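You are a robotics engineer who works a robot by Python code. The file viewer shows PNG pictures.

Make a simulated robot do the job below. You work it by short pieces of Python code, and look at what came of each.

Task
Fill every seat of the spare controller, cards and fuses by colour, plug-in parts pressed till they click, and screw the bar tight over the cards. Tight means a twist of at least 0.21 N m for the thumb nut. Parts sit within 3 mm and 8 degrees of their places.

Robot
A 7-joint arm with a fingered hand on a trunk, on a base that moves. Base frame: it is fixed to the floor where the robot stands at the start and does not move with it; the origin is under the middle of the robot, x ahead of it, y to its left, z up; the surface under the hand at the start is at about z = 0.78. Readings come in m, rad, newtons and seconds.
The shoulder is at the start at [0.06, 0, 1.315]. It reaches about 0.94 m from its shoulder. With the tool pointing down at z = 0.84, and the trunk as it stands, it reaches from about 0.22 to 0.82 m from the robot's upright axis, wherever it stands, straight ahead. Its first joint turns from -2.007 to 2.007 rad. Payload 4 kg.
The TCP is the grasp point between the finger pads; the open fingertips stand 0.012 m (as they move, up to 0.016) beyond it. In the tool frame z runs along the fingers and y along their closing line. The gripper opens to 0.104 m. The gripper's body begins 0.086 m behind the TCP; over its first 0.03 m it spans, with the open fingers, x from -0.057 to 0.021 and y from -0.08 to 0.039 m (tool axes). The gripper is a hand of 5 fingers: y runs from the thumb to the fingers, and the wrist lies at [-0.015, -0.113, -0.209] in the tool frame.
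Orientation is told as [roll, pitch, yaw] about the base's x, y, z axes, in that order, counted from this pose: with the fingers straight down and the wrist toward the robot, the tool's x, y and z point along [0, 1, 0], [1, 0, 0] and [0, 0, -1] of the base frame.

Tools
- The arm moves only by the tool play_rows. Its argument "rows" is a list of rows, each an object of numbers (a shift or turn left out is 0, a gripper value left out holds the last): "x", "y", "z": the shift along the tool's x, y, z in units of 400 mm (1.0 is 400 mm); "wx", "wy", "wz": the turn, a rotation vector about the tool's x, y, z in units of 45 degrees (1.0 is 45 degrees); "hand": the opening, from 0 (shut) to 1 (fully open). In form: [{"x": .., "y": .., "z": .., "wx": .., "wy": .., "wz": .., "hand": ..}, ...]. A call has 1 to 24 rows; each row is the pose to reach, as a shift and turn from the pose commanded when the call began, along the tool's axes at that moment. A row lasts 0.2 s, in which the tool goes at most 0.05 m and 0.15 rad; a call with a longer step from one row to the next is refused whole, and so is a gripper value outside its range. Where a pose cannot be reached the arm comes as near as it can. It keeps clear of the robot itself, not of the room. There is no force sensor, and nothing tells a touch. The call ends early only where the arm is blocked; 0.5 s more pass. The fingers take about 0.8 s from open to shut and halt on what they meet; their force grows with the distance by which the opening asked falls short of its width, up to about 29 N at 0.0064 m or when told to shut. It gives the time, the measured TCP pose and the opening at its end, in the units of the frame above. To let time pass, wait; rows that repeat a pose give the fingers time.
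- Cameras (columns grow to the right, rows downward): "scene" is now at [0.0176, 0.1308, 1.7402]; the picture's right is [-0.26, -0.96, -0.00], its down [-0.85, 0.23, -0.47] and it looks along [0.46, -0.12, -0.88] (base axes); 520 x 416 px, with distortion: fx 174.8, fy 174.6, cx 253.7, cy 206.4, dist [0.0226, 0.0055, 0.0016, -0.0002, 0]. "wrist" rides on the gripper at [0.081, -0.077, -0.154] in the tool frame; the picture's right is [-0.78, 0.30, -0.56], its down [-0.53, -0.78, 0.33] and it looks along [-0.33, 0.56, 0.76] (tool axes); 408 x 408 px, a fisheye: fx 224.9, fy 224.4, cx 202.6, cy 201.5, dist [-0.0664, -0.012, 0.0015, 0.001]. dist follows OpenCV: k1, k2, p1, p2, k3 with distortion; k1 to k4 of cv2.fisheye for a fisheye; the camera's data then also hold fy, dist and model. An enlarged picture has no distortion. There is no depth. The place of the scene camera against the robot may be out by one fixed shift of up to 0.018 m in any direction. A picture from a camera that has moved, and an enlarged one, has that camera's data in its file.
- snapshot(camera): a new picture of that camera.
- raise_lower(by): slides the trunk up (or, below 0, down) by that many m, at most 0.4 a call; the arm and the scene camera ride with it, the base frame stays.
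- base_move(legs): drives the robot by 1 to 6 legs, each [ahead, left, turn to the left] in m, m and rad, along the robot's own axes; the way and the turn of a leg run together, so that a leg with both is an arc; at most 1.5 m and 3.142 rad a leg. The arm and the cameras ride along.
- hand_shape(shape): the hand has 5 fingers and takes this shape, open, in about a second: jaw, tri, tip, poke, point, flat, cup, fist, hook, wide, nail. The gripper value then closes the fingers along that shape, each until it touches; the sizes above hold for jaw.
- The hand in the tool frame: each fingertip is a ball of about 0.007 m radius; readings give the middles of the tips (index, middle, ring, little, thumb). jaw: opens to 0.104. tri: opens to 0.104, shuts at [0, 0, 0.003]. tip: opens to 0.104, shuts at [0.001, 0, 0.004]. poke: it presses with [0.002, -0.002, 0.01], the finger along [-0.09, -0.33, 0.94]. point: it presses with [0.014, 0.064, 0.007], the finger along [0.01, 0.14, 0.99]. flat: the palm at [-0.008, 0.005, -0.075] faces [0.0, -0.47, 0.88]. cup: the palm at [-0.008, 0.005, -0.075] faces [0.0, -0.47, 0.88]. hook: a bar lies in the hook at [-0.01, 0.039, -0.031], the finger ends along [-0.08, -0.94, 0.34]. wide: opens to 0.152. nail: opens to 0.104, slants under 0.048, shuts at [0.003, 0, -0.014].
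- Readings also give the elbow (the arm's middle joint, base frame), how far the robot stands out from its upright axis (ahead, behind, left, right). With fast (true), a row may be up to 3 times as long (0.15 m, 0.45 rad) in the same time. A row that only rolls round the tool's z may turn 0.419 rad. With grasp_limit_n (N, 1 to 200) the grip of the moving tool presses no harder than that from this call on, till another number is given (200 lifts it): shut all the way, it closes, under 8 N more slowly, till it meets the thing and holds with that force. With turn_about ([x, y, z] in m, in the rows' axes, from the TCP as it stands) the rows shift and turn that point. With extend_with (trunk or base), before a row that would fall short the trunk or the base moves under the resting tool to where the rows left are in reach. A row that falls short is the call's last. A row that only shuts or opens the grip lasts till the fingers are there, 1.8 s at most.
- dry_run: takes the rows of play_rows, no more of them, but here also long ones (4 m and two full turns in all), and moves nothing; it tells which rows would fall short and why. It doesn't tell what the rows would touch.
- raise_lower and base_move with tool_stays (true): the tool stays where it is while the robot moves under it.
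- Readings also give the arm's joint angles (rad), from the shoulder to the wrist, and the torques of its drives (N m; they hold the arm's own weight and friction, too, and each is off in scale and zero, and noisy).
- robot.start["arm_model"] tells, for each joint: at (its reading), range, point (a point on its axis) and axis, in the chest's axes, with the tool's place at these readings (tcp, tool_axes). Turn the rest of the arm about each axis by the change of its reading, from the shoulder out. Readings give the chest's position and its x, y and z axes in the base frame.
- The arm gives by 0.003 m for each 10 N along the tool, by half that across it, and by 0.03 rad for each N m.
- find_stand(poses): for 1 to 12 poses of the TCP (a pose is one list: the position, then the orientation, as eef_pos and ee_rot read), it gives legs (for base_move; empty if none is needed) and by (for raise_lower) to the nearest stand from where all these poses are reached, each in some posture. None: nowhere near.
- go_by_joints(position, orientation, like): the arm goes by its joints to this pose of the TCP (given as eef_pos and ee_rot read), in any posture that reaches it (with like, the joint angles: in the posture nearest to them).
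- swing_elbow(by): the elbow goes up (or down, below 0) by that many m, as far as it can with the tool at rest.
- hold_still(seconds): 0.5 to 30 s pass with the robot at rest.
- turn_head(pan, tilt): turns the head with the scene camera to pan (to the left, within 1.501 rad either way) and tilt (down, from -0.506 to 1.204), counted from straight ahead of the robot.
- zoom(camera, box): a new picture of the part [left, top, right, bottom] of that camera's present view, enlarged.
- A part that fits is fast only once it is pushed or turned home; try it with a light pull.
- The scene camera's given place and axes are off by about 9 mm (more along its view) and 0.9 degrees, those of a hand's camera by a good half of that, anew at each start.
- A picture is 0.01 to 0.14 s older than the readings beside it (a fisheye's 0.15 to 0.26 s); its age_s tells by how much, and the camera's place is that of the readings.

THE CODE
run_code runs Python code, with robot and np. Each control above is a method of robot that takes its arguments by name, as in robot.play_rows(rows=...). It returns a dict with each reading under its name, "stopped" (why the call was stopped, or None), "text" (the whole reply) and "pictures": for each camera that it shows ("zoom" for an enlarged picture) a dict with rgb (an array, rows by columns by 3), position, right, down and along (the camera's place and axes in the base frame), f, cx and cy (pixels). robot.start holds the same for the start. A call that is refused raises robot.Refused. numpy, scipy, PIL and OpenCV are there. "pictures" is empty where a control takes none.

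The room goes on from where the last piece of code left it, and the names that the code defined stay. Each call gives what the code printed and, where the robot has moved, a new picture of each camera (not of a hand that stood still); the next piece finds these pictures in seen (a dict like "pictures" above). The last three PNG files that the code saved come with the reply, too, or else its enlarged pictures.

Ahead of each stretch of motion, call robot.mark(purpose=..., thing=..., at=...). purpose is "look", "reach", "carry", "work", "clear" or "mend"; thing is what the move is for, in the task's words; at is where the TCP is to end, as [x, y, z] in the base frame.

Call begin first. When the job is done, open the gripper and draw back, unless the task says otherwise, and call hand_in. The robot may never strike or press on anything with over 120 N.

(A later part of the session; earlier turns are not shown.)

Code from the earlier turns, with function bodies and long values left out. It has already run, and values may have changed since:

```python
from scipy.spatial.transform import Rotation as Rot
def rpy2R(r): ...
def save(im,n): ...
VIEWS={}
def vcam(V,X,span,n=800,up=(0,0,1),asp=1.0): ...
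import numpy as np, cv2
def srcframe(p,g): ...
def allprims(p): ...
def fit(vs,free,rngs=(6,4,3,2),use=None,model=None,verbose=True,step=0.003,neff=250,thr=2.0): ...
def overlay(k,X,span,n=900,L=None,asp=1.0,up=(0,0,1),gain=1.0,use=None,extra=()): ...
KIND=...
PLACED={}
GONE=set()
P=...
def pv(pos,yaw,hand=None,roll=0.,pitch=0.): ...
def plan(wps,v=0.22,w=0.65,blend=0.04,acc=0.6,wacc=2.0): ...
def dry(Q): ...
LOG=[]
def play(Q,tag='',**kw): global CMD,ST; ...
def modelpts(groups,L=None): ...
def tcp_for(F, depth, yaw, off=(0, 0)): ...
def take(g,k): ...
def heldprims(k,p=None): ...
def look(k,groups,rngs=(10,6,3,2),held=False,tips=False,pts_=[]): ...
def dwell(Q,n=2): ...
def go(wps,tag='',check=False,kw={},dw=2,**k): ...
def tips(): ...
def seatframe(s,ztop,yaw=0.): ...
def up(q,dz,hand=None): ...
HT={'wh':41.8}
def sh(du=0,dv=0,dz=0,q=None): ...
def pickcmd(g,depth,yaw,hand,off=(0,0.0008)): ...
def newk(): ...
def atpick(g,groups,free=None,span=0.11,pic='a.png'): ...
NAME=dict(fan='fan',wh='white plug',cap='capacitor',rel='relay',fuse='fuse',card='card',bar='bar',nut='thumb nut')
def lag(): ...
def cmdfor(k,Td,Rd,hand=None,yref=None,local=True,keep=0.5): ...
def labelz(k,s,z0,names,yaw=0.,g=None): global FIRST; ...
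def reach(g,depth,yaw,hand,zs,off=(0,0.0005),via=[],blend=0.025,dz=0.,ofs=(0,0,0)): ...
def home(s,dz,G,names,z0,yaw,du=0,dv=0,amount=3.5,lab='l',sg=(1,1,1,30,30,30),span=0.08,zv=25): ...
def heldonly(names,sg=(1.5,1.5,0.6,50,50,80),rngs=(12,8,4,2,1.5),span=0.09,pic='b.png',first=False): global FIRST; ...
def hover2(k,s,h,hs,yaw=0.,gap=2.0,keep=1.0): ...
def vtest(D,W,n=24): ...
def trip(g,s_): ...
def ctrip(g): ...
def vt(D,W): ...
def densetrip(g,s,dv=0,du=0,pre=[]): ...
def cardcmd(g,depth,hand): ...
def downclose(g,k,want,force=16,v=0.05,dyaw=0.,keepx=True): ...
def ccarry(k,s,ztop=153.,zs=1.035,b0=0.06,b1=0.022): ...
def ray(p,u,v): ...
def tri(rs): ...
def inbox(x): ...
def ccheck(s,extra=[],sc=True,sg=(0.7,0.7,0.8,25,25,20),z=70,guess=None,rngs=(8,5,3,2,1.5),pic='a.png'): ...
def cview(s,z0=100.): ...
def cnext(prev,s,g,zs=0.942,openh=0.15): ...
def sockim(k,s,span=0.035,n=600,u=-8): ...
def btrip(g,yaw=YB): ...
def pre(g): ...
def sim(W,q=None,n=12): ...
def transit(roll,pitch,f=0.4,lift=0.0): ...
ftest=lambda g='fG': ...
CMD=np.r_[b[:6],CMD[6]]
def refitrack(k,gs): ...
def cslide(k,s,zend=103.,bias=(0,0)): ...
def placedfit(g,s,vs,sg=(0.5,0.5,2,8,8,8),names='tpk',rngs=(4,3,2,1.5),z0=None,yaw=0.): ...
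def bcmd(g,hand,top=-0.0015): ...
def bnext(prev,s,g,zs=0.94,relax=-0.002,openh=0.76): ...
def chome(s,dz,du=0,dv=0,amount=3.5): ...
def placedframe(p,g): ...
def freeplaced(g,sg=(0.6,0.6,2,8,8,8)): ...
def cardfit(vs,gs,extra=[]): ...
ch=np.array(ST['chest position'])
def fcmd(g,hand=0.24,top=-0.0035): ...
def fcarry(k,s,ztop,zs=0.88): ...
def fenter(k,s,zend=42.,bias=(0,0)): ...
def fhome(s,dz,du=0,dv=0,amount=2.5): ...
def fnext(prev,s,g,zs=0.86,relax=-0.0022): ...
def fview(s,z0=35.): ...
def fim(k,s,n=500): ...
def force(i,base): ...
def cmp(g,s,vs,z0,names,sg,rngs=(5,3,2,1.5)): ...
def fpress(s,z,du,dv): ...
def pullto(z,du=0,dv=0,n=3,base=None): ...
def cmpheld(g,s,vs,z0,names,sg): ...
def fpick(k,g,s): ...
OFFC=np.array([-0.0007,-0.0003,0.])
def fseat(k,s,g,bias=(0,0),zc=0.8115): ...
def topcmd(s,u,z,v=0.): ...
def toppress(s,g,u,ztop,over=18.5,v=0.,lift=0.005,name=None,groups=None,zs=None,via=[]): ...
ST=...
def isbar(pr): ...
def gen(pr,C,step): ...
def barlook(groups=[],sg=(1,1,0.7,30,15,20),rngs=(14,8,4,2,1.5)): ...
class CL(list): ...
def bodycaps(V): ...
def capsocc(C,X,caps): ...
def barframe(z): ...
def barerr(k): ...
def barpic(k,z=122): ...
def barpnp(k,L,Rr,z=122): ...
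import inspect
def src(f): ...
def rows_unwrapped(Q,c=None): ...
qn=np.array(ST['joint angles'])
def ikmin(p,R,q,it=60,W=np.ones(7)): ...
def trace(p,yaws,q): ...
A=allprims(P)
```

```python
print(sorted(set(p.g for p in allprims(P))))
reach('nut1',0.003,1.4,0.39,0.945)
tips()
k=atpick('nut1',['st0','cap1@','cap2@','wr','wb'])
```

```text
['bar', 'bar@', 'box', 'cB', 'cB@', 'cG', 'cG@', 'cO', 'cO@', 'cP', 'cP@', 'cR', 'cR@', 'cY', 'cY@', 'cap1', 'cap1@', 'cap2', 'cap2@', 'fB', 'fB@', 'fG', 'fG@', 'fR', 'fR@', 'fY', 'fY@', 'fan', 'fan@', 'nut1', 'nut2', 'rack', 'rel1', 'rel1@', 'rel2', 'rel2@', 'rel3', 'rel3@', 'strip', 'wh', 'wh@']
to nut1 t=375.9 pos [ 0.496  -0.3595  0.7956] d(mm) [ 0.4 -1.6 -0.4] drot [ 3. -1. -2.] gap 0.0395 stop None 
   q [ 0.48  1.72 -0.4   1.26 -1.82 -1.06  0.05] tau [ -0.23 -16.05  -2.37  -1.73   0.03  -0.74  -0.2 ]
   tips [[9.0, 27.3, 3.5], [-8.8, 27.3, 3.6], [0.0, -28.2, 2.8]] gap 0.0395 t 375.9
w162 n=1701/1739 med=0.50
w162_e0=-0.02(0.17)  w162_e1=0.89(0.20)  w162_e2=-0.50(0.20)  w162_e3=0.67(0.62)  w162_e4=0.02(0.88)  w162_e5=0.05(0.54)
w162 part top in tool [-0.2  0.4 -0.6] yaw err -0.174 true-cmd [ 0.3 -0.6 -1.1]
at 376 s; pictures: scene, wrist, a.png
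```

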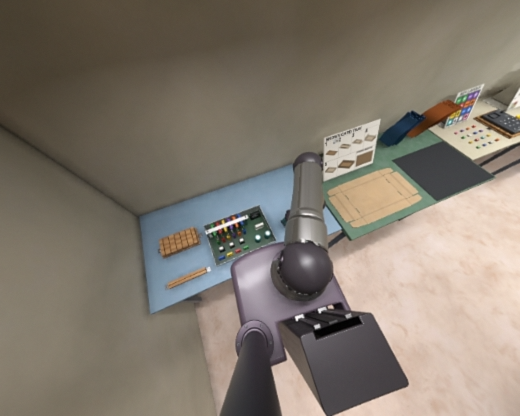

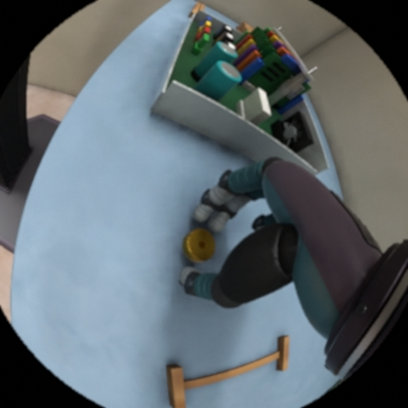

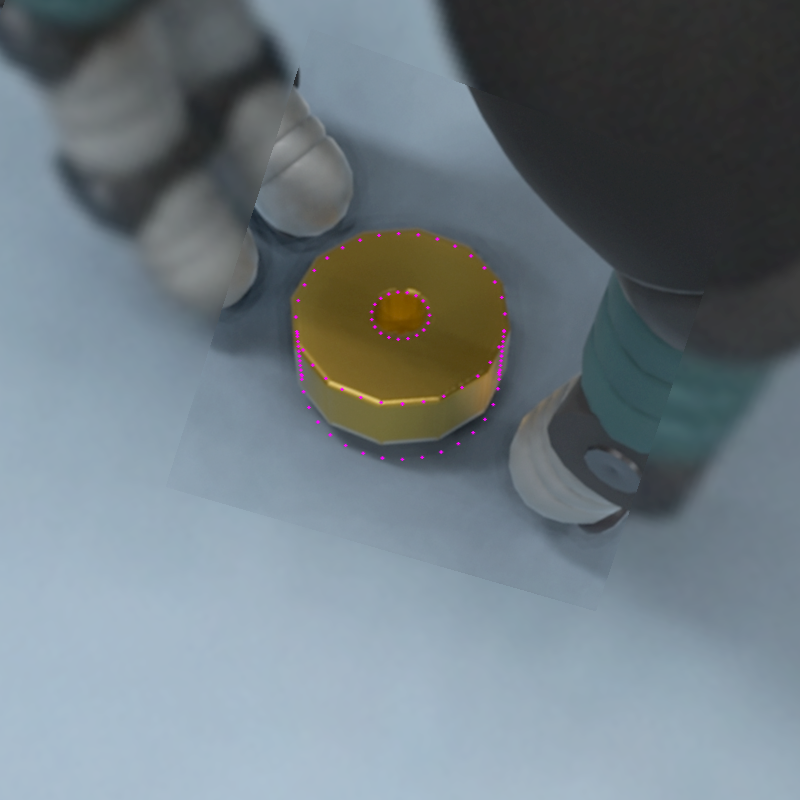

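```python
X=srcframe(P,'nut1')[0]
save(np.hstack([overlay(k,X+[0,0,-0.003],0.04,750,L=[],gain=1.6), overlay(k,seatframe('stud0',110)[0],0.08,750,gain=1.3)]),'a.png')
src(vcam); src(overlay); print(VIEWS[k].keys())
```

```text
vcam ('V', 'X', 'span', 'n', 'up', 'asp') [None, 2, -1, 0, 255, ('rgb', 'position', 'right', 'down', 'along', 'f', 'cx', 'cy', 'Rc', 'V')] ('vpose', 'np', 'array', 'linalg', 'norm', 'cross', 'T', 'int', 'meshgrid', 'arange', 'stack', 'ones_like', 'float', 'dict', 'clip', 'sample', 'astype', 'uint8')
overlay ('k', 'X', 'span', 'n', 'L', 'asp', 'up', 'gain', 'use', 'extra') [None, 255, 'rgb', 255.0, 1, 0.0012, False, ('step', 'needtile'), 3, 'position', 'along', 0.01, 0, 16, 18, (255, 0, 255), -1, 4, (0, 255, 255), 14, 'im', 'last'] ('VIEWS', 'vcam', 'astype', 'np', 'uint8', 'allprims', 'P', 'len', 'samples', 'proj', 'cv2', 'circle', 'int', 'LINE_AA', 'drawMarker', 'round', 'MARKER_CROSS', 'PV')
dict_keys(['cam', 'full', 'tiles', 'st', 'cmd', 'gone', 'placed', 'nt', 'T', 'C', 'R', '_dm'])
at 376 s; pictures: a.png
```

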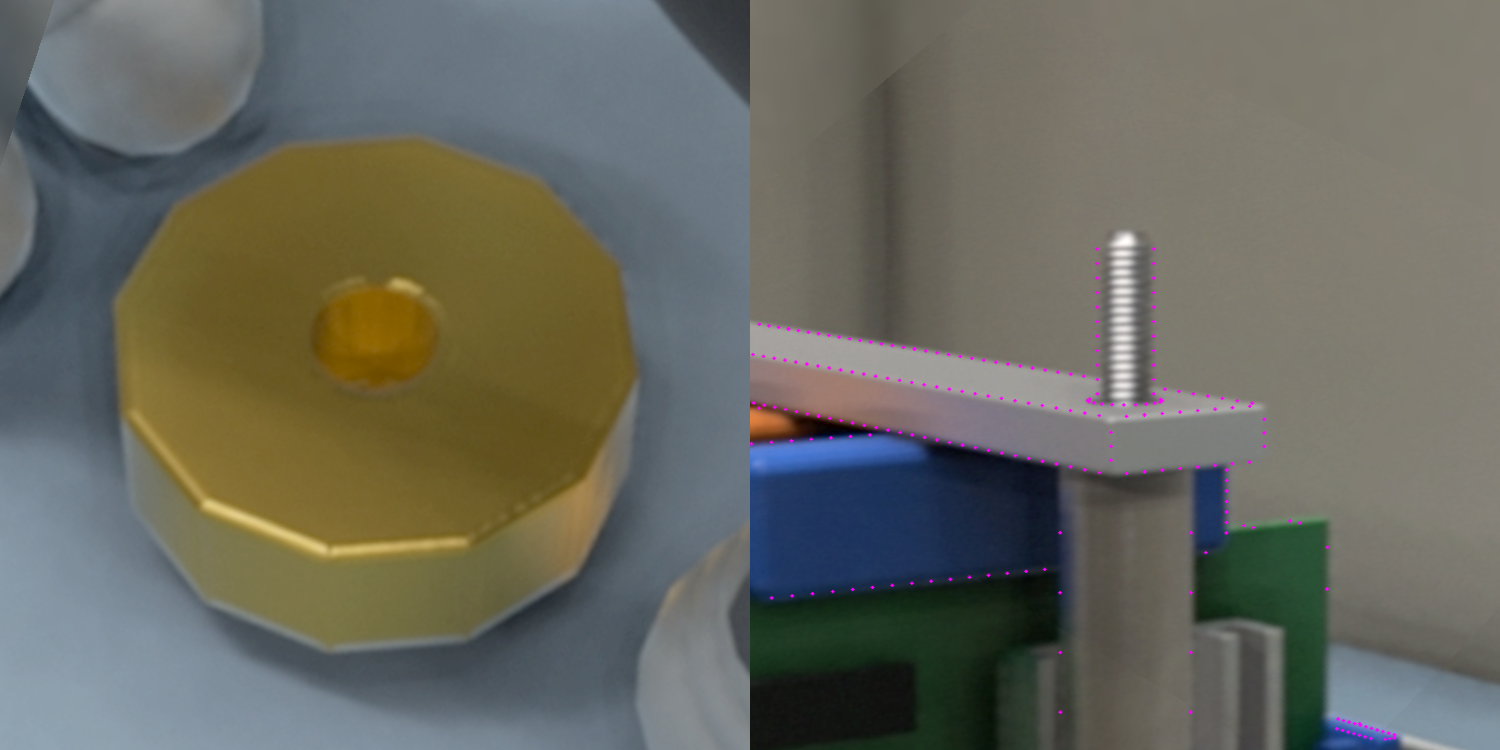

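```python
from scipy.optimize import least_squares
from scipy.ndimage import map_coordinates, gaussian_filter
NR=0.0138; NH=0.0098
def nutsil(X,R,ang,C,r=None,h=None,m=9):
    r=NR if r is None else r; h=NH if h is None else h
    a=ang+np.arange(13)*np.pi/6
    V=np.c_[r*np.cos(a),r*np.sin(a),np.zeros(13)]
    Cl=R.T@(C-X); out=[]; face=[]
    for i in range(12):
        mid=(V[i]+V[i+1])/2; face.append(np.dot(mid/np.linalg.norm(mid),Cl-mid)>0)
    for i in range(12):
        z=-h if face[i] else 0
        for t in np.linspace(0.15,0.85,m): out.append((0,i,t,face[i]))
        if face[i]!=face[i-1]:
            for t in np.linspace(0.2,0.8,m//2+1): out.append((1,i,t,0))
    return out
def nutpts(S,X,R,ang,r,h):
    a=ang+np.arange(13)*np.pi/6
    V=np.c_[r*np.cos(a),r*np.sin(a),np.zeros(13)]
    Pp=[];T=[]
    for ty,i,t,f in S:
        if ty==0: Pp.append(V[i]*(1-t)+V[i+1]*t-[0,0,h*f]); T.append(V[i+1]-V[i])
        else: Pp.append(V[i]-[0,0,h*t]); T.append(np.array([0,0,0.005]))
    return X+np.array(Pp)@R.T, np.array(T)@R.T
def pj(pic,X):
    d=np.atleast_2d(X)-pic['position']; z=d@pic['along']
    return np.c_[pic['cx']+pic['f']*(d@pic['right'])/z, pic['cy']+pic['f']*(d@pic['down'])/z]
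def nutfit(k,X0,sg=(3,3,1,0.02,0.02),ang0=None,freer=False,R0=np.eye(3),rngs=(60,30,12,6,4),span=0.06,n=800,verbose=True):
    pic=vcam(VIEWS[k],X0-[0,0,0.004],span,n)
    I=pic['rgb'].astype(float); Y=((I[...,0]+I[...,1])/2-I[...,2])/(I.sum(2)/3+25)
    Y=gaussian_filter(np.clip(Y,-0.05,0.3),1.5)
    C=np.array(pic['position']); best=None
    sgv=np.r_[np.array(sg[:3])*1e-3,sg[3:5],10,(1e-3 if freer else 1e-7),(1e-3 if freer else 1e-7)]
    def unp(x): return X0+x[:3],Rot.from_rotvec([x[3],x[4],0]).as_matrix()@R0,x[5],NR+x[6],NH+x[7]
    for a0 in ([ang0] if ang0 is not None else [0,np.pi/18,np.pi/9]):
        x=np.zeros(8); x[5]=a0
        for rg in rngs:
            X,R,a,r,h=unp(x); S=nutsil(X,R,a,C,r,h); Pw,T=nutpts(S,X,R,a,r,h)
            u=pj(pic,Pw); t=pj(pic,Pw+T*0.01)-u; t/=np.linalg.norm(t,axis=1)[:,None]; nn=np.c_[t[:,1],-t[:,0]]
            c=pj(pic,X-R[:,2]*h/2); nn*=np.sign(((u-c)*nn).sum(1))[:,None]
            s=np.arange(-rg,rg+0.01,0.5); G=u[:,None]+s[None,:,None]*nn[:,None]
            pr=map_coordinates(Y,[G[...,1],G[...,0]],order=1); g=-np.gradient(pr,axis=1)*2
            j=(g*np.exp(-0.5*(s/rg)**2)).argmax(1); ii=np.arange(len(j)); ok=(g[ii,j]>0.008)&(j>0)&(j<len(s)-1)
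            if ok.sum()<10: break
            tg=G[ii,j]
            def res(z):
                X,R,a,r,h=unp(z*sgv); Pw,_=nutpts(S,X,R,a,r,h)
                e=((pj(pic,Pw)-tg)*nn).sum(1)[ok]
                sc=max(rg/4,1.0); e=np.sign(e)*sc*np.sqrt(np.log1p((e/sc)**2))
                return np.r_[e/(2.0*max(1,rg/8)),z[[0,1,2,3,4,6,7]]]
            o=least_squares(res,x/sgv,x_scale='jac'); x=o.x*sgv
        X,R,a,r,h=unp(x); Pw,_=nutpts(S,X,R,a,r,h); e=((pj(pic,Pw)-tg)*nn).sum(1)
        sc=(ok*np.exp(-0.5*(e/1.5)**2)).sum()
        if best is None or sc>best[0]: best=(sc,x.copy(),Pw,ok&(np.abs(e)<3),len(S))
    sc,x,Pw,ok,ns=best; X,R,a,r,h=unp(x)
    im=(255*(pic['rgb']/255.)**0.75).astype(np.uint8).copy()
    for p,o_ in zip(pj(pic,Pw),ok): cv2.circle(im,(int(p[0]*16),int(p[1]*16)),18,(255,0,255) if o_ else (255,0,0),-1,cv2.LINE_AA,4)
    for p in pj(pic,X+np.array([[0.0033*np.cos(b),0.0033*np.sin(b),0] for b in np.linspace(0,6.28,20)])@R.T): cv2.circle(im,(int(p[0]*16),int(p[1]*16)),18,(0,255,255),-1,cv2.LINE_AA,4)
    if verbose: print('nut top',np.round(X*1000,2),'box',np.round(inbox(X),2),'tilt',np.round(x[3:5]*1000),'ang %.1f'%(np.degrees(a)%30),'r,h %.2f %.2f'%(r*1000,h*1000),'score %.0f/%d'%(sc,ns))
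    return dict(X=X,R=R,a=a,r=r,h=h,im=im,pic=pic)
N=nutfit(k,srcframe(P,'nut1')[0],sg=(3,3,0.1,0.001,0.001),freer=True)
save(N['im'],'a.png'); print(VIEWS[k]['T'])
```

```text
nut top [ 496.35 -357.87  795.55] box [-102.87 -355.34   -0.68] tilt [-0.  0.] ang 23.1 r,h 14.05 8.25 score 102/118
(array([ 0.4959, -0.3585,  0.7949]), array([[-0.985 ,  0.1728,  0.0003],
       [ 0.1728,  0.985 ,  0.0025],
       [ 0.0002,  0.0025, -1.    ]]))
at 376 s; pictures: a.png
```

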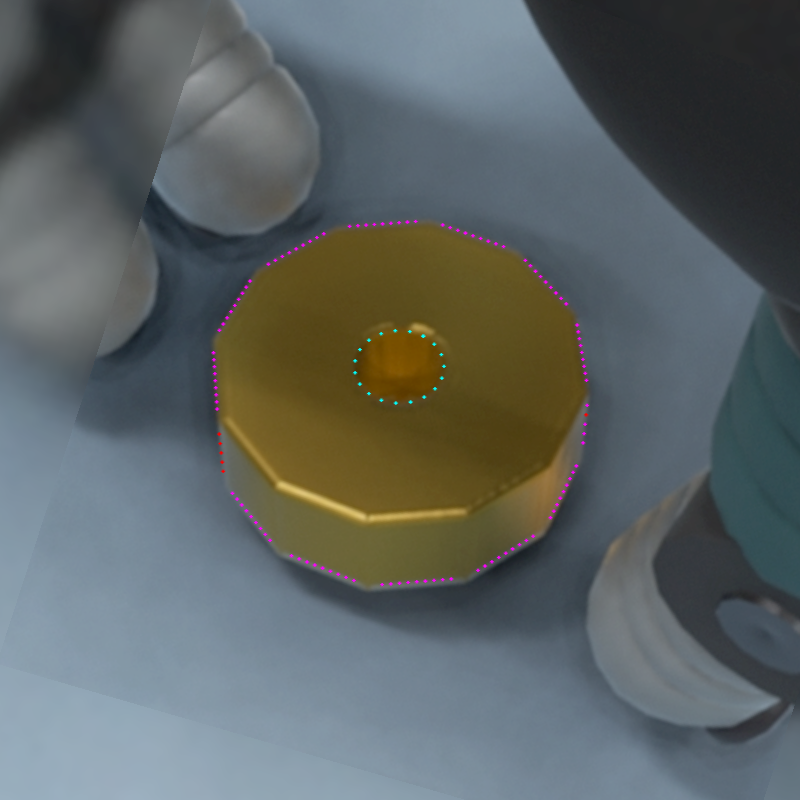

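```python
NR=0.01405; NH=0.00825
N0=N
q=up(CMD,-0.0004,0.0)
play(np.array([q,q]),'grip',grasp_limit_n=14); tips()
GONE.add('nut1')
def nutlook(groups,X0,**kw):
    k=newk()
    Xs=list(modelpts(groups)) if groups else []
    Xs=Xs+[X0+np.array(d)*0.014 for d in ((0,0,0),(1,0,0),(-1,0,0),(0,1,0),(0,-1,0),(0,0,-1),(0.7,0.7,-1),(-0.7,0.7,-1),(0.7,-0.7,-1),(-0.7,-0.7,-1))]
    look(k,groups,rngs=(8,5,3,2),pts_=Xs[-10:])
    return k
def intl(k,X):
    p,R=VIEWS[k]['T']; return R.T@(X-p)*1000
k=nutlook(['st0','cap1@','cap2@','wr','wb'],N0['X'])
N=nutfit(k,N0['X'],sg=(2,2,0.2,0.02,0.02),ang0=N0['a'],rngs=(30,12,6,4)); save(N['im'],'a.png'); print(intl(k,N['X']))
```

```text
grip t=377.5 pos [ 0.4961 -0.3575  0.7946] d(mm) [ 0.5  0.4 -1. ] drot [ 3. -1. -2.] gap 0.0194 stop None 
   q [ 0.48  1.72 -0.4   1.26 -1.82 -1.06  0.05] tau [  0.13 -16.74  -2.81  -1.49  -0.06  -0.86  -0.21]
   tips [[9.4, 15.9, 3.8], [-9.4, 15.0, 4.4], [1.3, -18.2, 3.0]] gap 0.0194 t 377.5
w163 n=1350/1365 med=0.56
w163_e0=0.05(0.20)  w163_e1=0.27(0.24)  w163_e2=-0.48(0.20)  w163_e3=0.96(0.60)  w163_e4=0.57(0.88)  w163_e5=-0.73(0.61)
nut top [ 496.11 -358.49  795.52] box [-103.18 -355.92   -0.71] tilt [-5. -4.] ang 19.3 r,h 14.05 8.25 score 74/118
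[-0.1453 -0.8468 -1.3653]
at 378 s; pictures: scene, wrist, a.png
```

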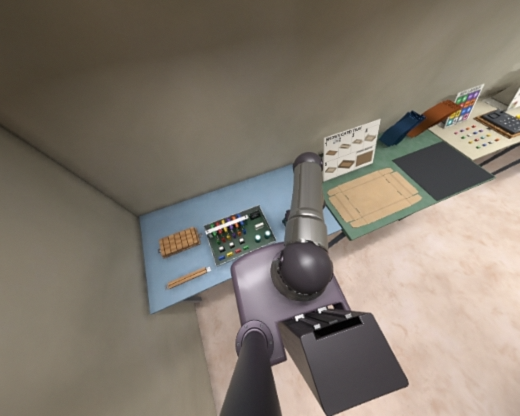

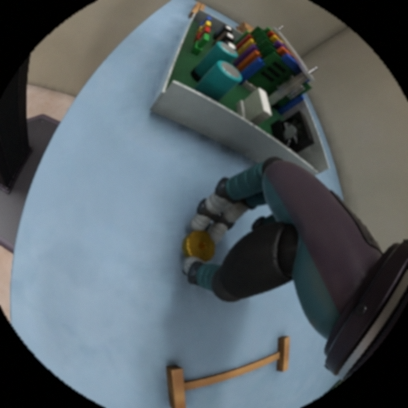

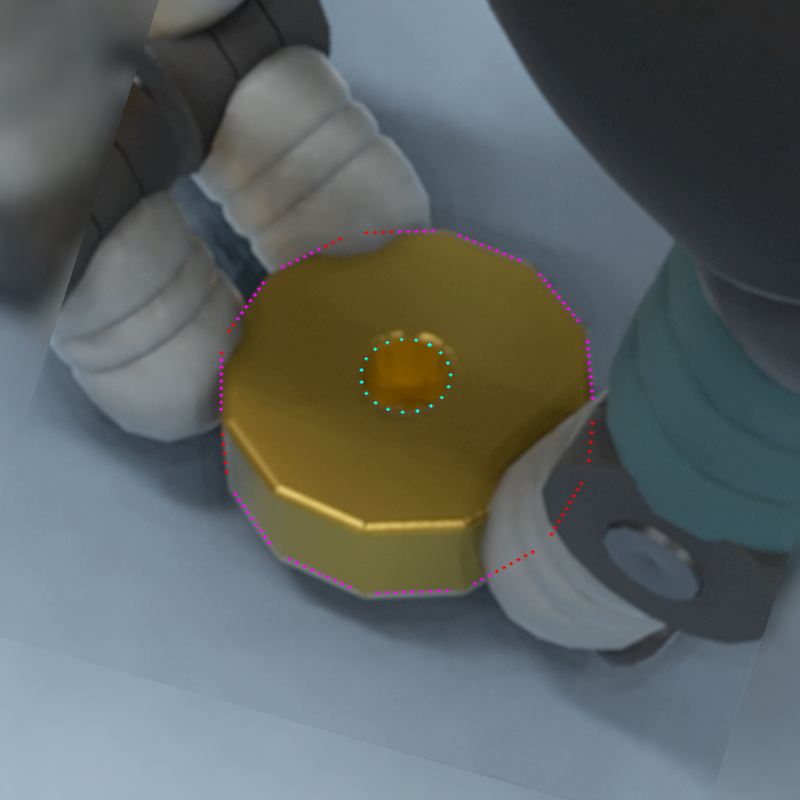

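```python
NIH=intl(k,N['X'])*1e-3; NAH=N['a']-1.4
PIN={s:seatframe(s,125.5)[0] for s in ('stud0','stud1')}
def overpin(s,yaw,gap,off=(0,0,0)):
    R=rpy2R([0,0,yaw]); return pv(PIN[s]+[0,0,gap+0.0134]-R@NIH+np.array(off)*1e-3,yaw)
qe=overpin('stud0',2.5,0.003,(-0.3,0.3,0.3))
robot.mark(purpose='carry',thing='thumb nut',at=[float(x) for x in qe[:3]])
a=up(CMD,0.07); a[5]=1.55
b=up(qe,0.018); d=(a[:3]-b[:3]); d[2]=0; b[:3]+=d/np.linalg.norm(d)*0.04; b[5]=2.4
c=up(qe,0.012)
Q=plan([a,b,c,qe],v=0.22,w=0.7,blend=0.03); print(len(Q),dry(Q)[:100])
play(dwell(Q,3),'carry'); tips()
GN=['bar@','st0','st1','sp1','cB@','cO@','cP@','cY@','cw0','cw1','cw2','fan@','wh@','cap1@','cap2@','rs0','rs1','rs2','gp0-1','gp01','gp1-1','gp11']
def heldnut(groups,rngs=(30,12,6,4),sg=(1,1,0.15,0.02,0.02)):
    R=rpy2R(ST['ee_rot']); X0=np.array(ST['eef_pos'])+R@NIH
    k=nutlook(groups,X0); p,R=VIEWS[k]['T']
    N=nutfit(k,p+R@NIH,sg=sg,rngs=rngs); print('in tool',np.round(intl(k,N['X']),2),'true-cmd',np.round((p-CMD[:3])*1000,1))
    return k,N
k,N=heldnut(GN)
save(np.hstack([N['im'],overlay(k,PIN['stud0'],0.16,800)]),'a.png')
```

```text
11 every row is in reach
fingertips at the last pose, as now bent (base frame): [[0.549, -0.098, 0.933]
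carry t=381.2 pos [ 0.5671 -0.1007  0.9368] d(mm) [ 0.1  0.3 -0.3] drot [ 0.  0. -1.] gap 0.0172 stop None 
   q [-0.29  1.36 -0.36  1.43 -2.26 -1.14  0.06] tau [  0.38 -17.97  -2.94  -2.99  -0.06  -0.83  -0.22]
   tips [[7.8, 16.0, 4.0], [-9.4, 15.0, 4.4], [-0.4, -18.8, 3.3]] gap 0.0172 t 381.2
w164 n=1081/1205 med=0.66
w164_e0=0.05(0.11)  w164_e1=2.06(0.14)  w164_e2=-1.02(0.17)  w164_e3=0.40(0.95)  w164_e4=0.52(0.93)  w164_e5=0.64(0.55)
nut top [568.02 -99.98 937.2 ] box [   0.19 -108.31  140.97] tilt [  5. -27.] ang 24.4 r,h 14.05 8.25 score 58/118
in tool [ 0.23 -1.35 -1.33] true-cmd [ 0.1  2.1 -1.2]
at 381 s; pictures: scene, wrist, a.png
```

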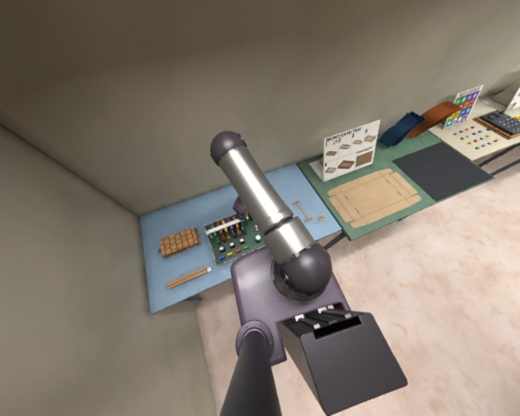

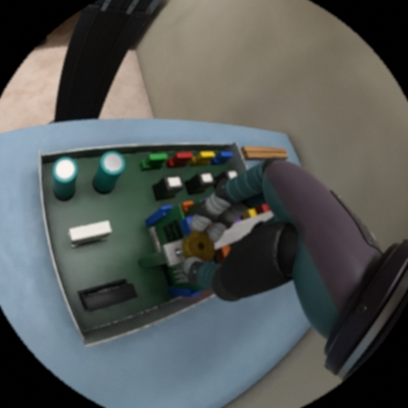

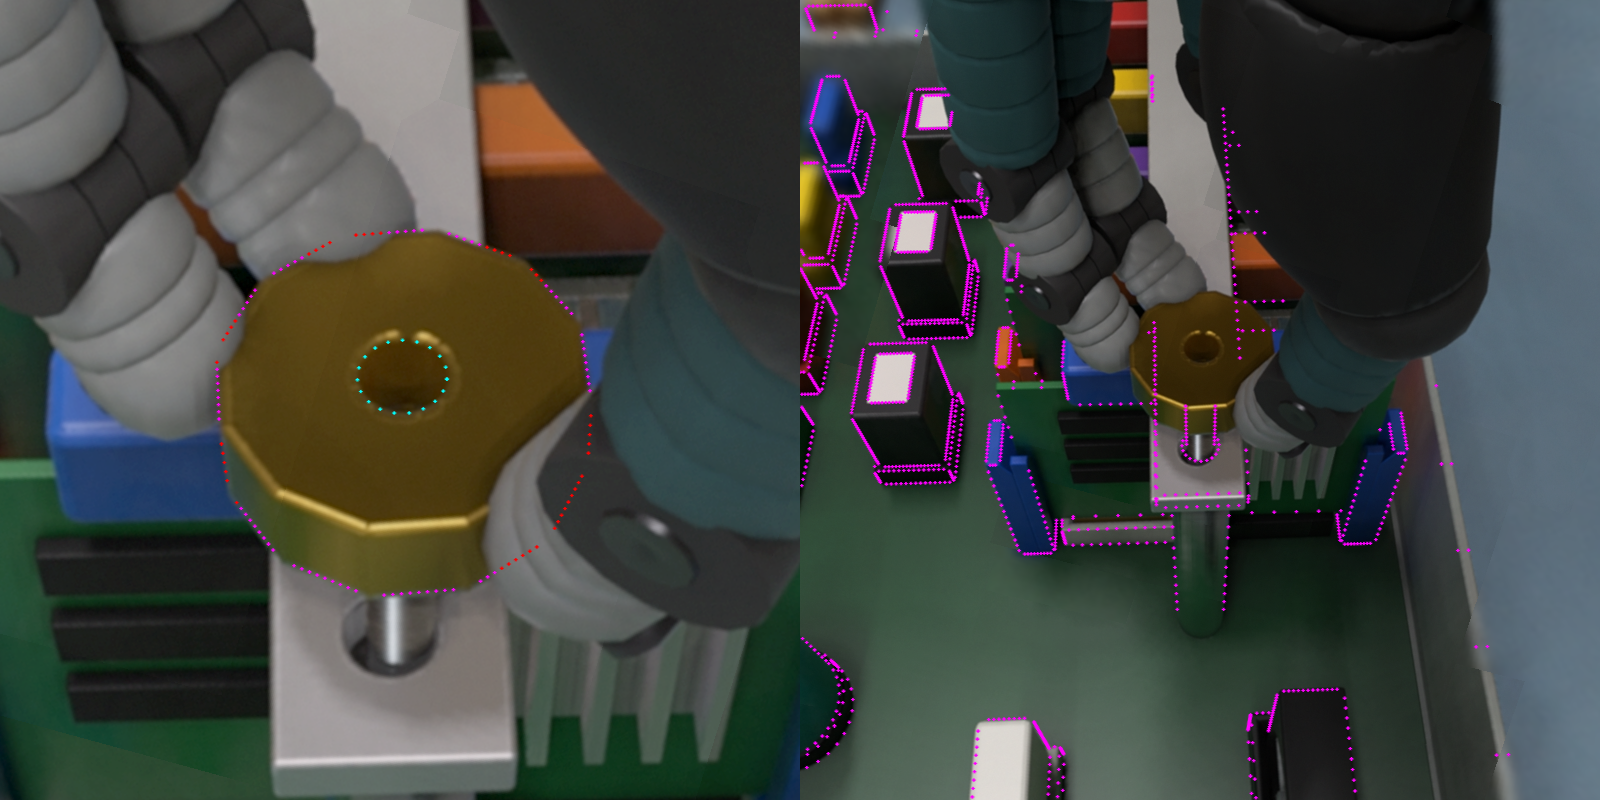

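```python
def drawc(im,pic,X,r,col,R=np.eye(3),n=24):
    for p in pj(pic,X+np.array([[r*np.cos(b),r*np.sin(b),0] for b in np.linspace(0,2*np.pi,n,endpoint=False)])@R.T): cv2.circle(im,(int(p[0]*16),int(p[1]*16)),16,col,-1,cv2.LINE_AA,4)
def pinpic(k,s,Xn=None,ang=0,span=0.05,n=1000,z=120):
    pic=vcam(VIEWS[k],seatframe(s,z)[0],span,n); im=(255*(pic['rgb']/255.)**0.7).astype(np.uint8).copy()
    drawc(im,pic,seatframe(s,107.3)[0],0.003,(255,0,255)); drawc(im,pic,seatframe(s,124)[0],0.003,(255,0,255))
    if Xn is not None:
        drawc(im,pic,Xn,0.0033,(0,255,255)); drawc(im,pic,Xn-[0,0,0.0134],0.0033,(0,255,0))
        S=nutsil(Xn,np.eye(3),ang,np.array(pic['position'])); Pw,_=nutpts(S,Xn,np.eye(3),ang,NR,NH)
        for p in pj(pic,Pw): cv2.circle(im,(int(p[0]*16),int(p[1]*16)),16,(0,255,255),-1,cv2.LINE_AA,4)
    return im
p,R=VIEWS[k]['T']; Xn=p+R@NIH; print(inbox(Xn))
save(pinpic(k,'stud0',Xn,NAH+2.5,z=124,span=0.055,n=1200),'a.png')
```

```text
[   0.0834 -107.6952  141.0043]
at 381 s; pictures: a.png
```

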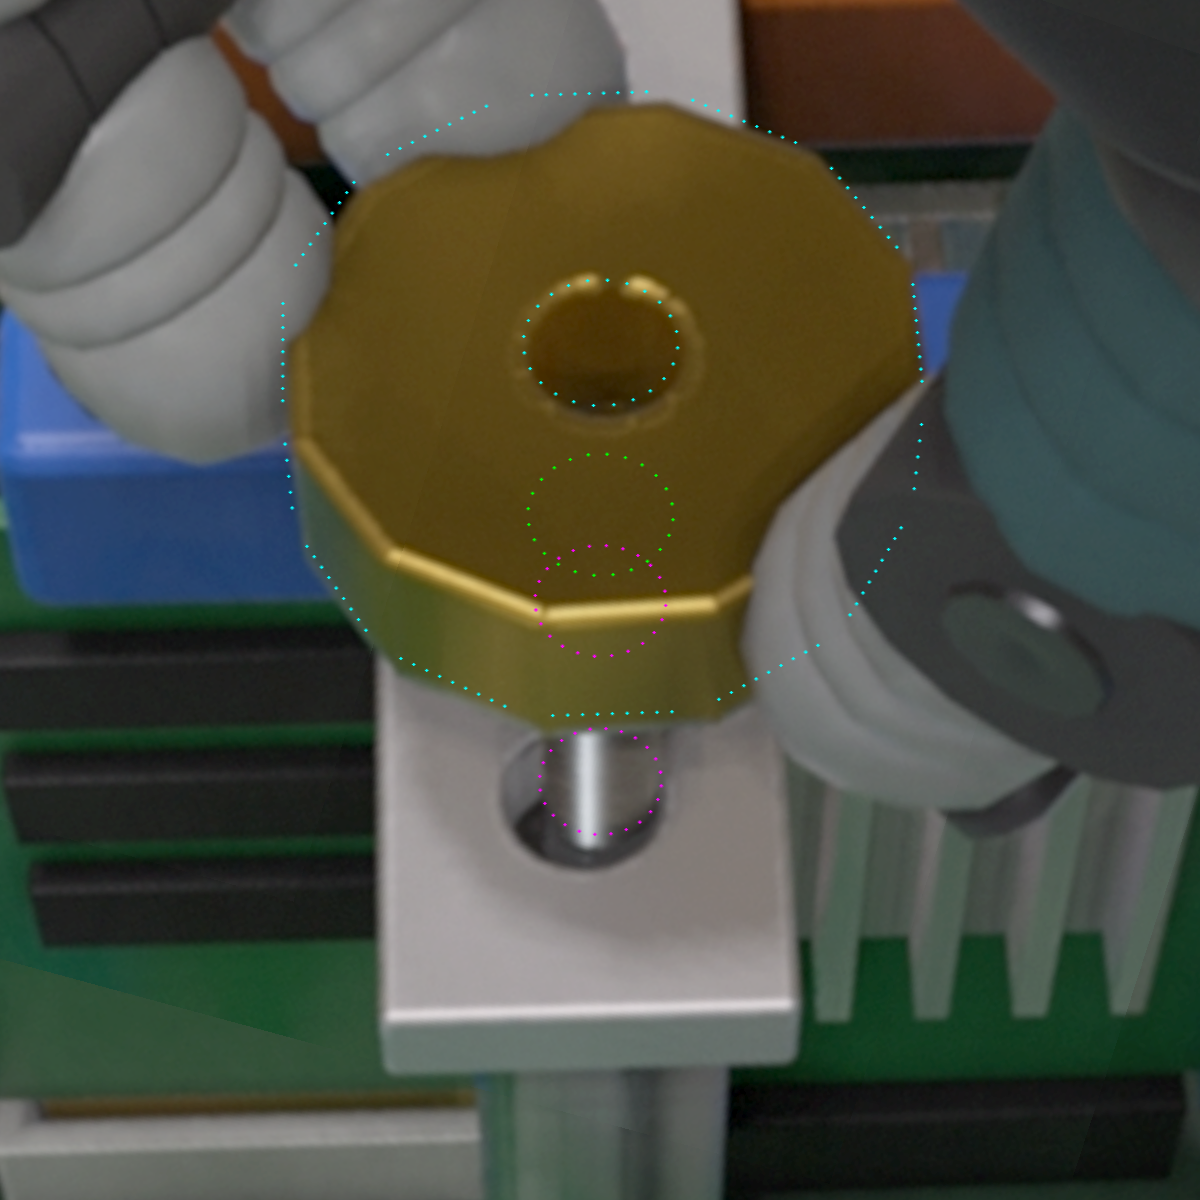

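```python
NIH=intl(k,Xn+seatframe('stud0',0)[1]@np.array([0.3,-0.5,0])*1e-3)*1e-3; print(NIH)
i0=len(LOG)-1
go([sh(-0.4,-1.8,-0.8),sh(-0.4,-1.8,-5.5)],'on pin',v=0.01,blend=0.0005,dw=3)
print(force(len(LOG)-1,[i0])); tips()
def nutshow(s,groups=None,z=122):
    R=rpy2R(ST['ee_rot']); X0=np.array(ST['eef_pos'])+R@NIH
    k=nutlook(GN if groups is None else groups,X0); p,R=VIEWS[k]['T']; Xn=p+R@NIH
    print('pred nut top',np.round(inbox(Xn),2),'true-cmd',np.round((p-CMD[:3])*1000,1))
    save(pinpic(k,s,Xn,NAH+CMD[5],z=z,span=0.055,n=1100),'a.png'); return k
k=nutshow('stud0')
```

```text
[ 0.     -0.0014 -0.0014]
on pin t=382.7 pos [ 0.5666 -0.1019  0.9339] d(mm) [-0.2  1.   2.3] drot [ 2. -1. -1.] gap 0.017 stop None 
   q [-0.29  1.37 -0.36  1.42 -2.26 -1.14  0.06] tau [  0.06 -15.78  -2.35  -2.93  -0.05  -0.24  -0.22]
[-0.2395  0.3375 -5.7661]
   tips [[8.5, 15.1, 3.9], [-9.3, 14.5, 3.7], [-0.4, -18.8, 3.3]] gap 0.017 t 382.7
w165 n=1067/1185 med=0.67
w165_e0=-0.58(0.11)  w165_e1=-0.29(0.14)  w165_e2=-0.58(0.17)  w165_e3=-0.43(0.95)  w165_e4=1.01(0.94)  w165_e5=0.33(0.54)
pred nut top [  -0.31 -111.75  138.45] true-cmd [0.  0.3 1.7]
at 383 s; pictures: scene, wrist, a.png
```

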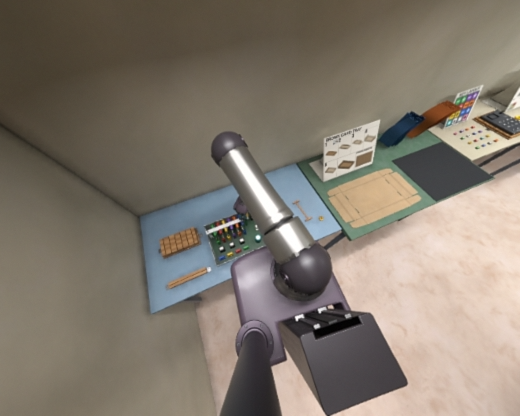

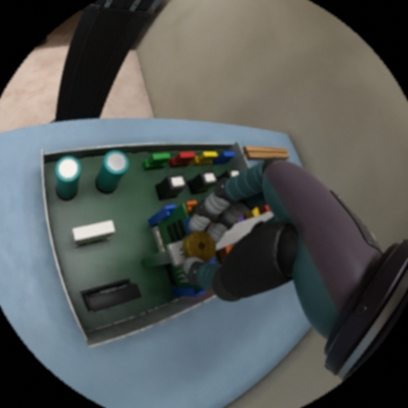

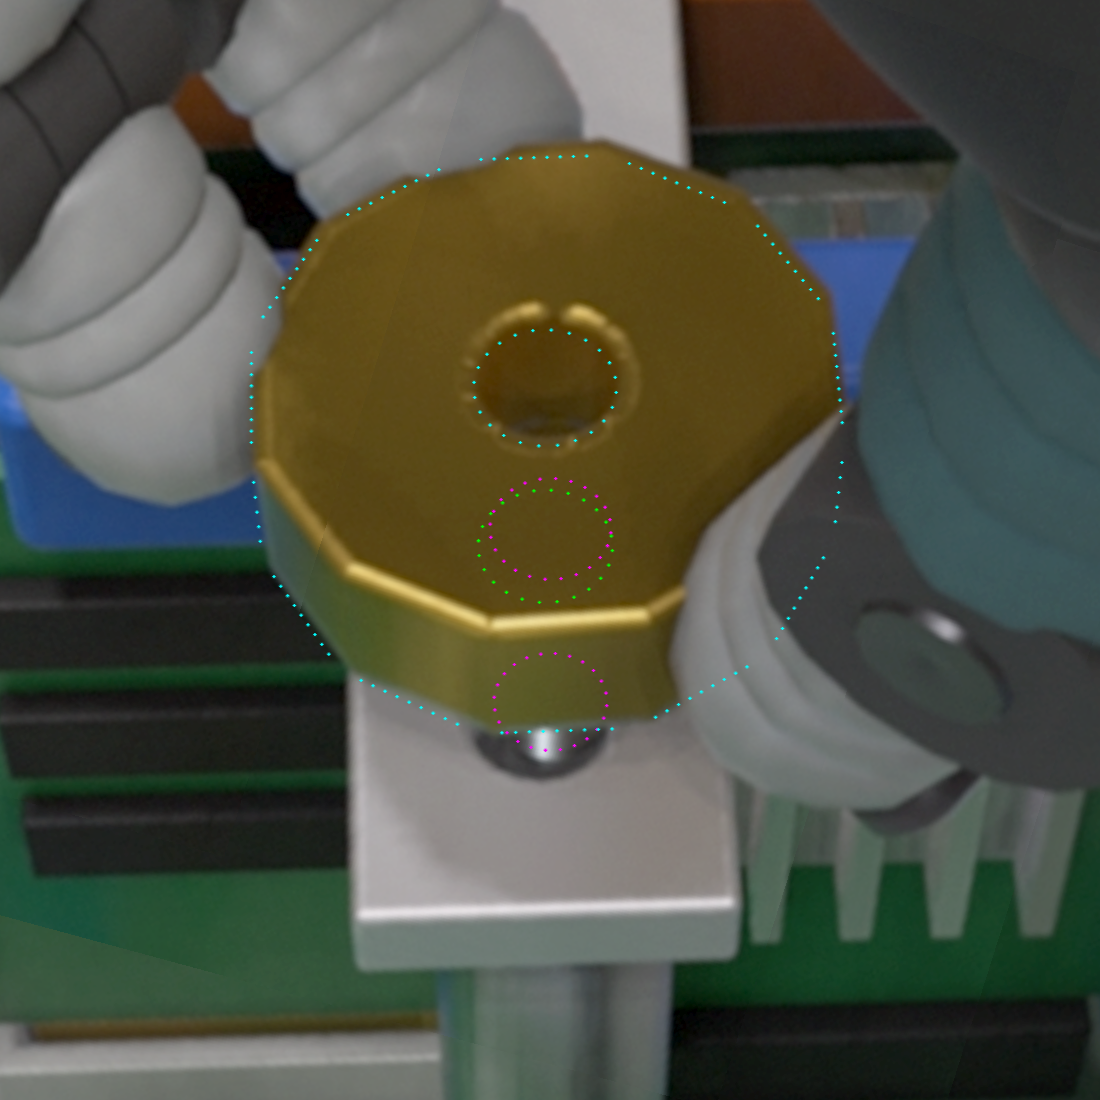

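```python
print([ (p.name if hasattr(p,'name') else vars(p).keys()) for p in allprims(P) if p.g=='box'][:3])
pp=[p for p in allprims(P) if p.g=='box'][0]; print(vars(pp))
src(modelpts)
```

```text
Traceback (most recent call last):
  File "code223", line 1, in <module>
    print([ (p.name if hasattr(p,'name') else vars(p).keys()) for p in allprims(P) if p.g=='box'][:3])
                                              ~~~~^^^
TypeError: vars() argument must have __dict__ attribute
at 383 s; pictures: none, as the robot has not moved
```

```python
pp=[p for p in allprims(P) if p.g=='box'][0]; print(pp.__slots__, [getattr(pp,s,None) for s in pp.__slots__])
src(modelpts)
print([getattr(p,pp.__slots__[1]) for p in allprims(P) if p.g=='box'])
```

```text
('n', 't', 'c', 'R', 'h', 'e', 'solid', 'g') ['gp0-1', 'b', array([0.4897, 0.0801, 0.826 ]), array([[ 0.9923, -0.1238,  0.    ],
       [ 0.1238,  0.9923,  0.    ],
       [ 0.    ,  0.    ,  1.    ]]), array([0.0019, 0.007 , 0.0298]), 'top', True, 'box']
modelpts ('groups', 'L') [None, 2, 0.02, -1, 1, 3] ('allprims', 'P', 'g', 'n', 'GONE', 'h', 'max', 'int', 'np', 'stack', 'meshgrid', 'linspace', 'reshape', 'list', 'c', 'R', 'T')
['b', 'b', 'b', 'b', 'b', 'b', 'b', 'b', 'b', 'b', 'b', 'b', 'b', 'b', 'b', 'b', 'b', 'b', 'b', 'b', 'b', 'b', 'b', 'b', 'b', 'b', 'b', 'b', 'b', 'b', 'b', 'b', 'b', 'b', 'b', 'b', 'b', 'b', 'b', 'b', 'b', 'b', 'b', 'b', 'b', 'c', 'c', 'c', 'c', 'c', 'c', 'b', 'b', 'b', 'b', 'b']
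at 383 s; pictures: none, as the robot has not moved
```

```python
print([p.n for p in allprims(P) if p.g=='box'])
BXN=[p.n for p in allprims(P) if p.g=='box']
GALL=BXN+['cB@','cO@','cP@','fan@','wh@','cap1@','cap2@','rel1@','rel2@','rel3@','fB@','fG@','fR@','fY@']
barP=PLACED.pop('bar')
p,R=VIEWS[k]['T']
k=nutlook(GALL,p+R@NIH); p,R=VIEWS[k]['T']; print(np.round((p-CMD[:3])*1000,1), inbox(p+R@NIH))
for kk in ('w164','w165'):
    fit([kk],[kk+'_e%d'%i for i in range(6)],rngs=(3,2,1.5)); ev_=VIEWS[kk]['T']; print(kk,inbox(ev_[0]+ev_[1]@NIH), np.round((ev_[0]-VIEWS[kk]['cmd'][:3])*1000,1))
PLACED['bar']=barP
save(overlay(k,PIN['stud0']-[0,0,0.06],0.42,1400),'a.png')
```

```text
['gp0-1', 'gr0-1', 'gp01', 'gr01', 'cw0', 'cb0', 'gp1-1', 'gr1-1', 'gp11', 'gr11', 'cw1', 'cb1', 'gp2-1', 'gr2-1', 'gp21', 'gr21', 'cw2', 'cb2', 'gp3-1', 'gr3-1', 'gp31', 'gr31', 'cw3', 'cb3', 'gp4-1', 'gr4-1', 'gp41', 'gr41', 'cw4', 'cb4', 'gp5-1', 'gr5-1', 'gp51', 'gr51', 'cw5', 'cb5', 'rs0', 'rs1', 'rs2', 'fs0', 'fs1', 'fs2', 'fs3', 'ws0', 'ns0', 'cs0', 'st0', 'sp0', 'cs1', 'st1', 'sp1', 'wb', 'wf', 'wl', 'wr', 'board']
w166 n=1306/1403 med=0.58
w166_e0=-0.73(0.13)  w166_e1=-0.36(0.13)  w166_e2=-0.67(0.17)  w166_e3=0.16(0.86)  w166_e4=0.57(1.00)  w166_e5=0.11(0.47)
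[-0.1  0.2  1.7] [  -0.4665 -111.8073  138.3511]
w164 n=1020/1139 med=0.60
w164 [   0.3385 -108.24    140.9909] [ 0.1  2.  -1.2]
w165 n=1015/1124 med=0.61
w165 [  -0.4119 -111.8013  138.4284] [-0.1  0.2  1.7]
at 383 s; pictures: a.png
```

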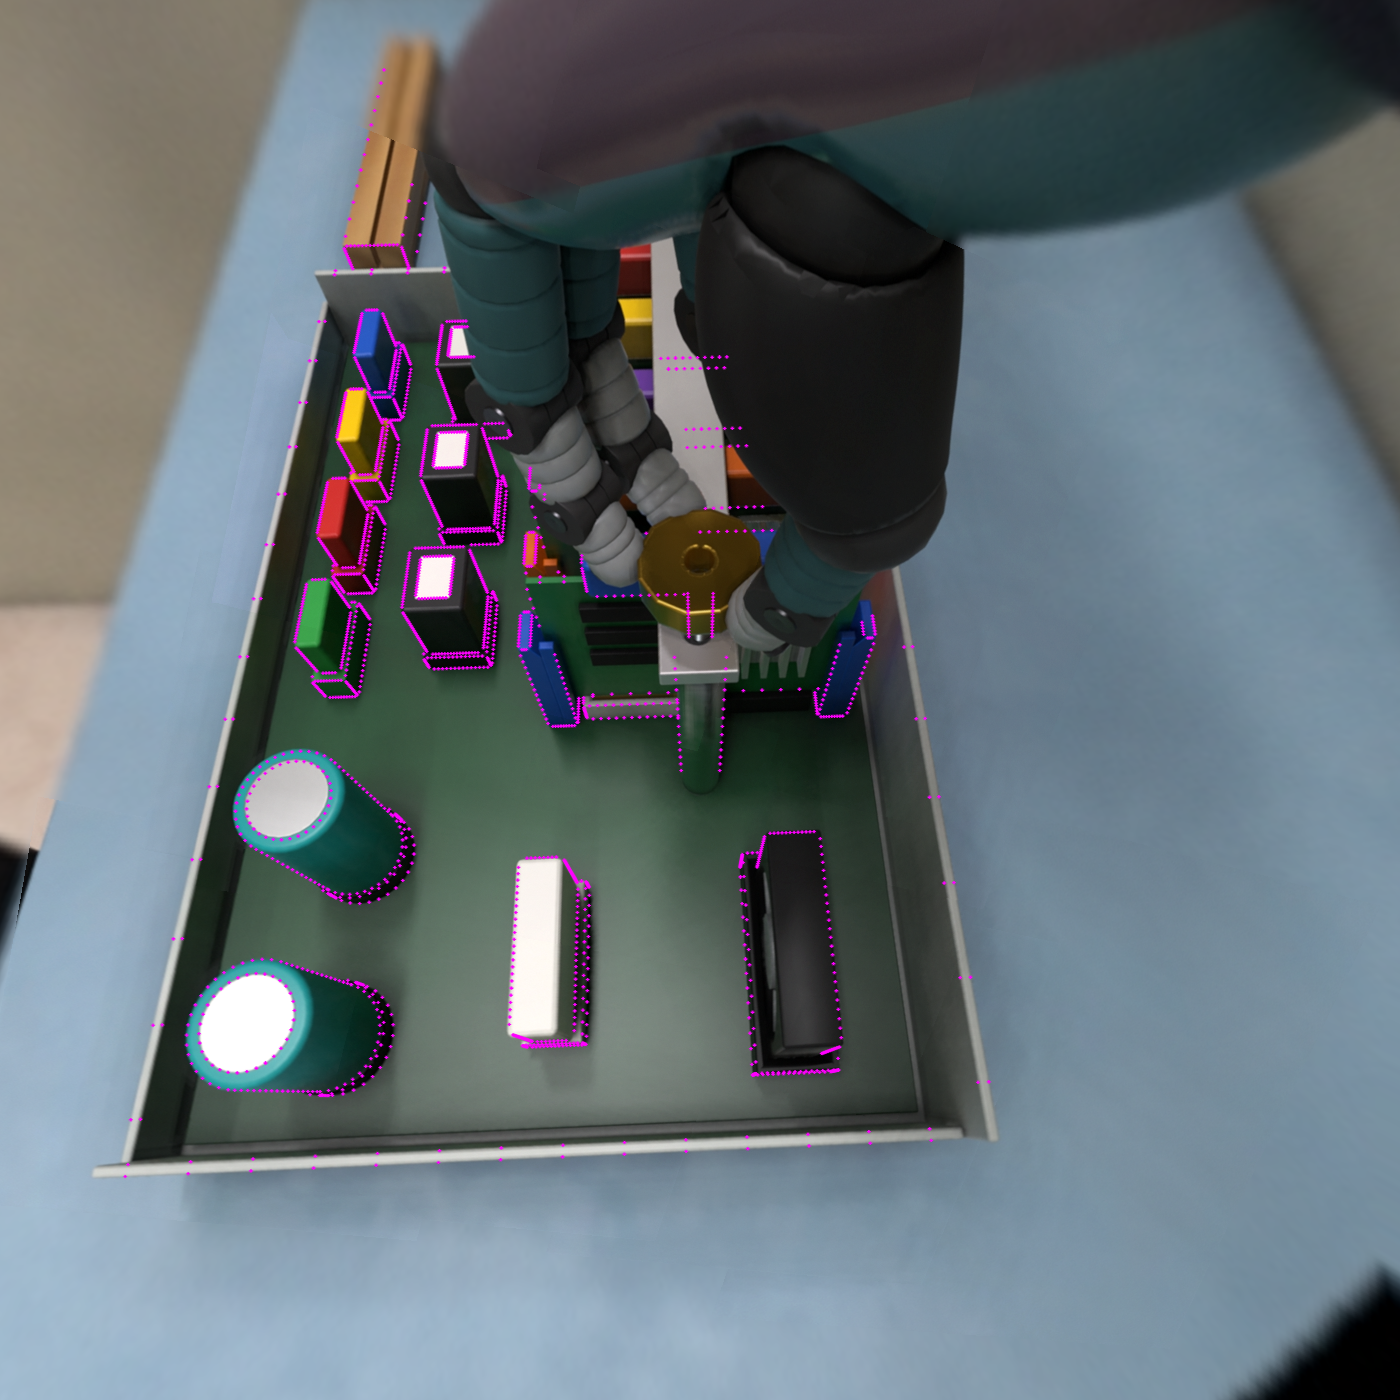

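```python
robot.mark(purpose='carry',thing='thumb nut',at=[float(x) for x in CMD[:3]])
go([sh(0.3,0.8,2.2),sh(0.3,0.8,-1.2)],'on pin',v=0.008,blend=0.0003,dw=3)
print(force(len(LOG)-1,[i0])); tips()
GN=[g for g in GN if g!='bar@']+['rel1@','rel2@','rel3@','fG@','fR@','wr']
PLACED['bar']=(-0.4,-0.3,107.3,Rot.from_rotvec([0,0,-0.004]).as_matrix())
k=nutshow('stud0')
```

```text
on pin t=384.2 pos [ 0.5684 -0.1016  0.9316] d(mm) [1.4 0.4 1.2] drot [ 0.  0. -1.] gap 0.0178 stop None 
   q [-0.29  1.38 -0.36  1.41 -2.26 -1.14  0.06] tau [  0.27 -17.83  -2.99  -3.36  -0.09  -0.79  -0.2 ]
[ 0.1072 -0.0736 -0.1333]
   tips [[8.9, 16.2, 4.2], [-9.4, 14.7, 5.2], [-0.4, -18.8, 3.3]] gap 0.0178 t 384.2
w167 n=1284/1375 med=0.64
w167_e0=-1.04(0.11)  w167_e1=0.62(0.12)  w167_e2=-1.51(0.17)  w167_e3=-0.23(0.87)  w167_e4=1.17(0.90)  w167_e5=-0.02(0.49)
pred nut top [   0.66 -110.38  135.55] true-cmd [0.6 0.9 0. ]
at 384 s; pictures: scene, wrist, a.png
```

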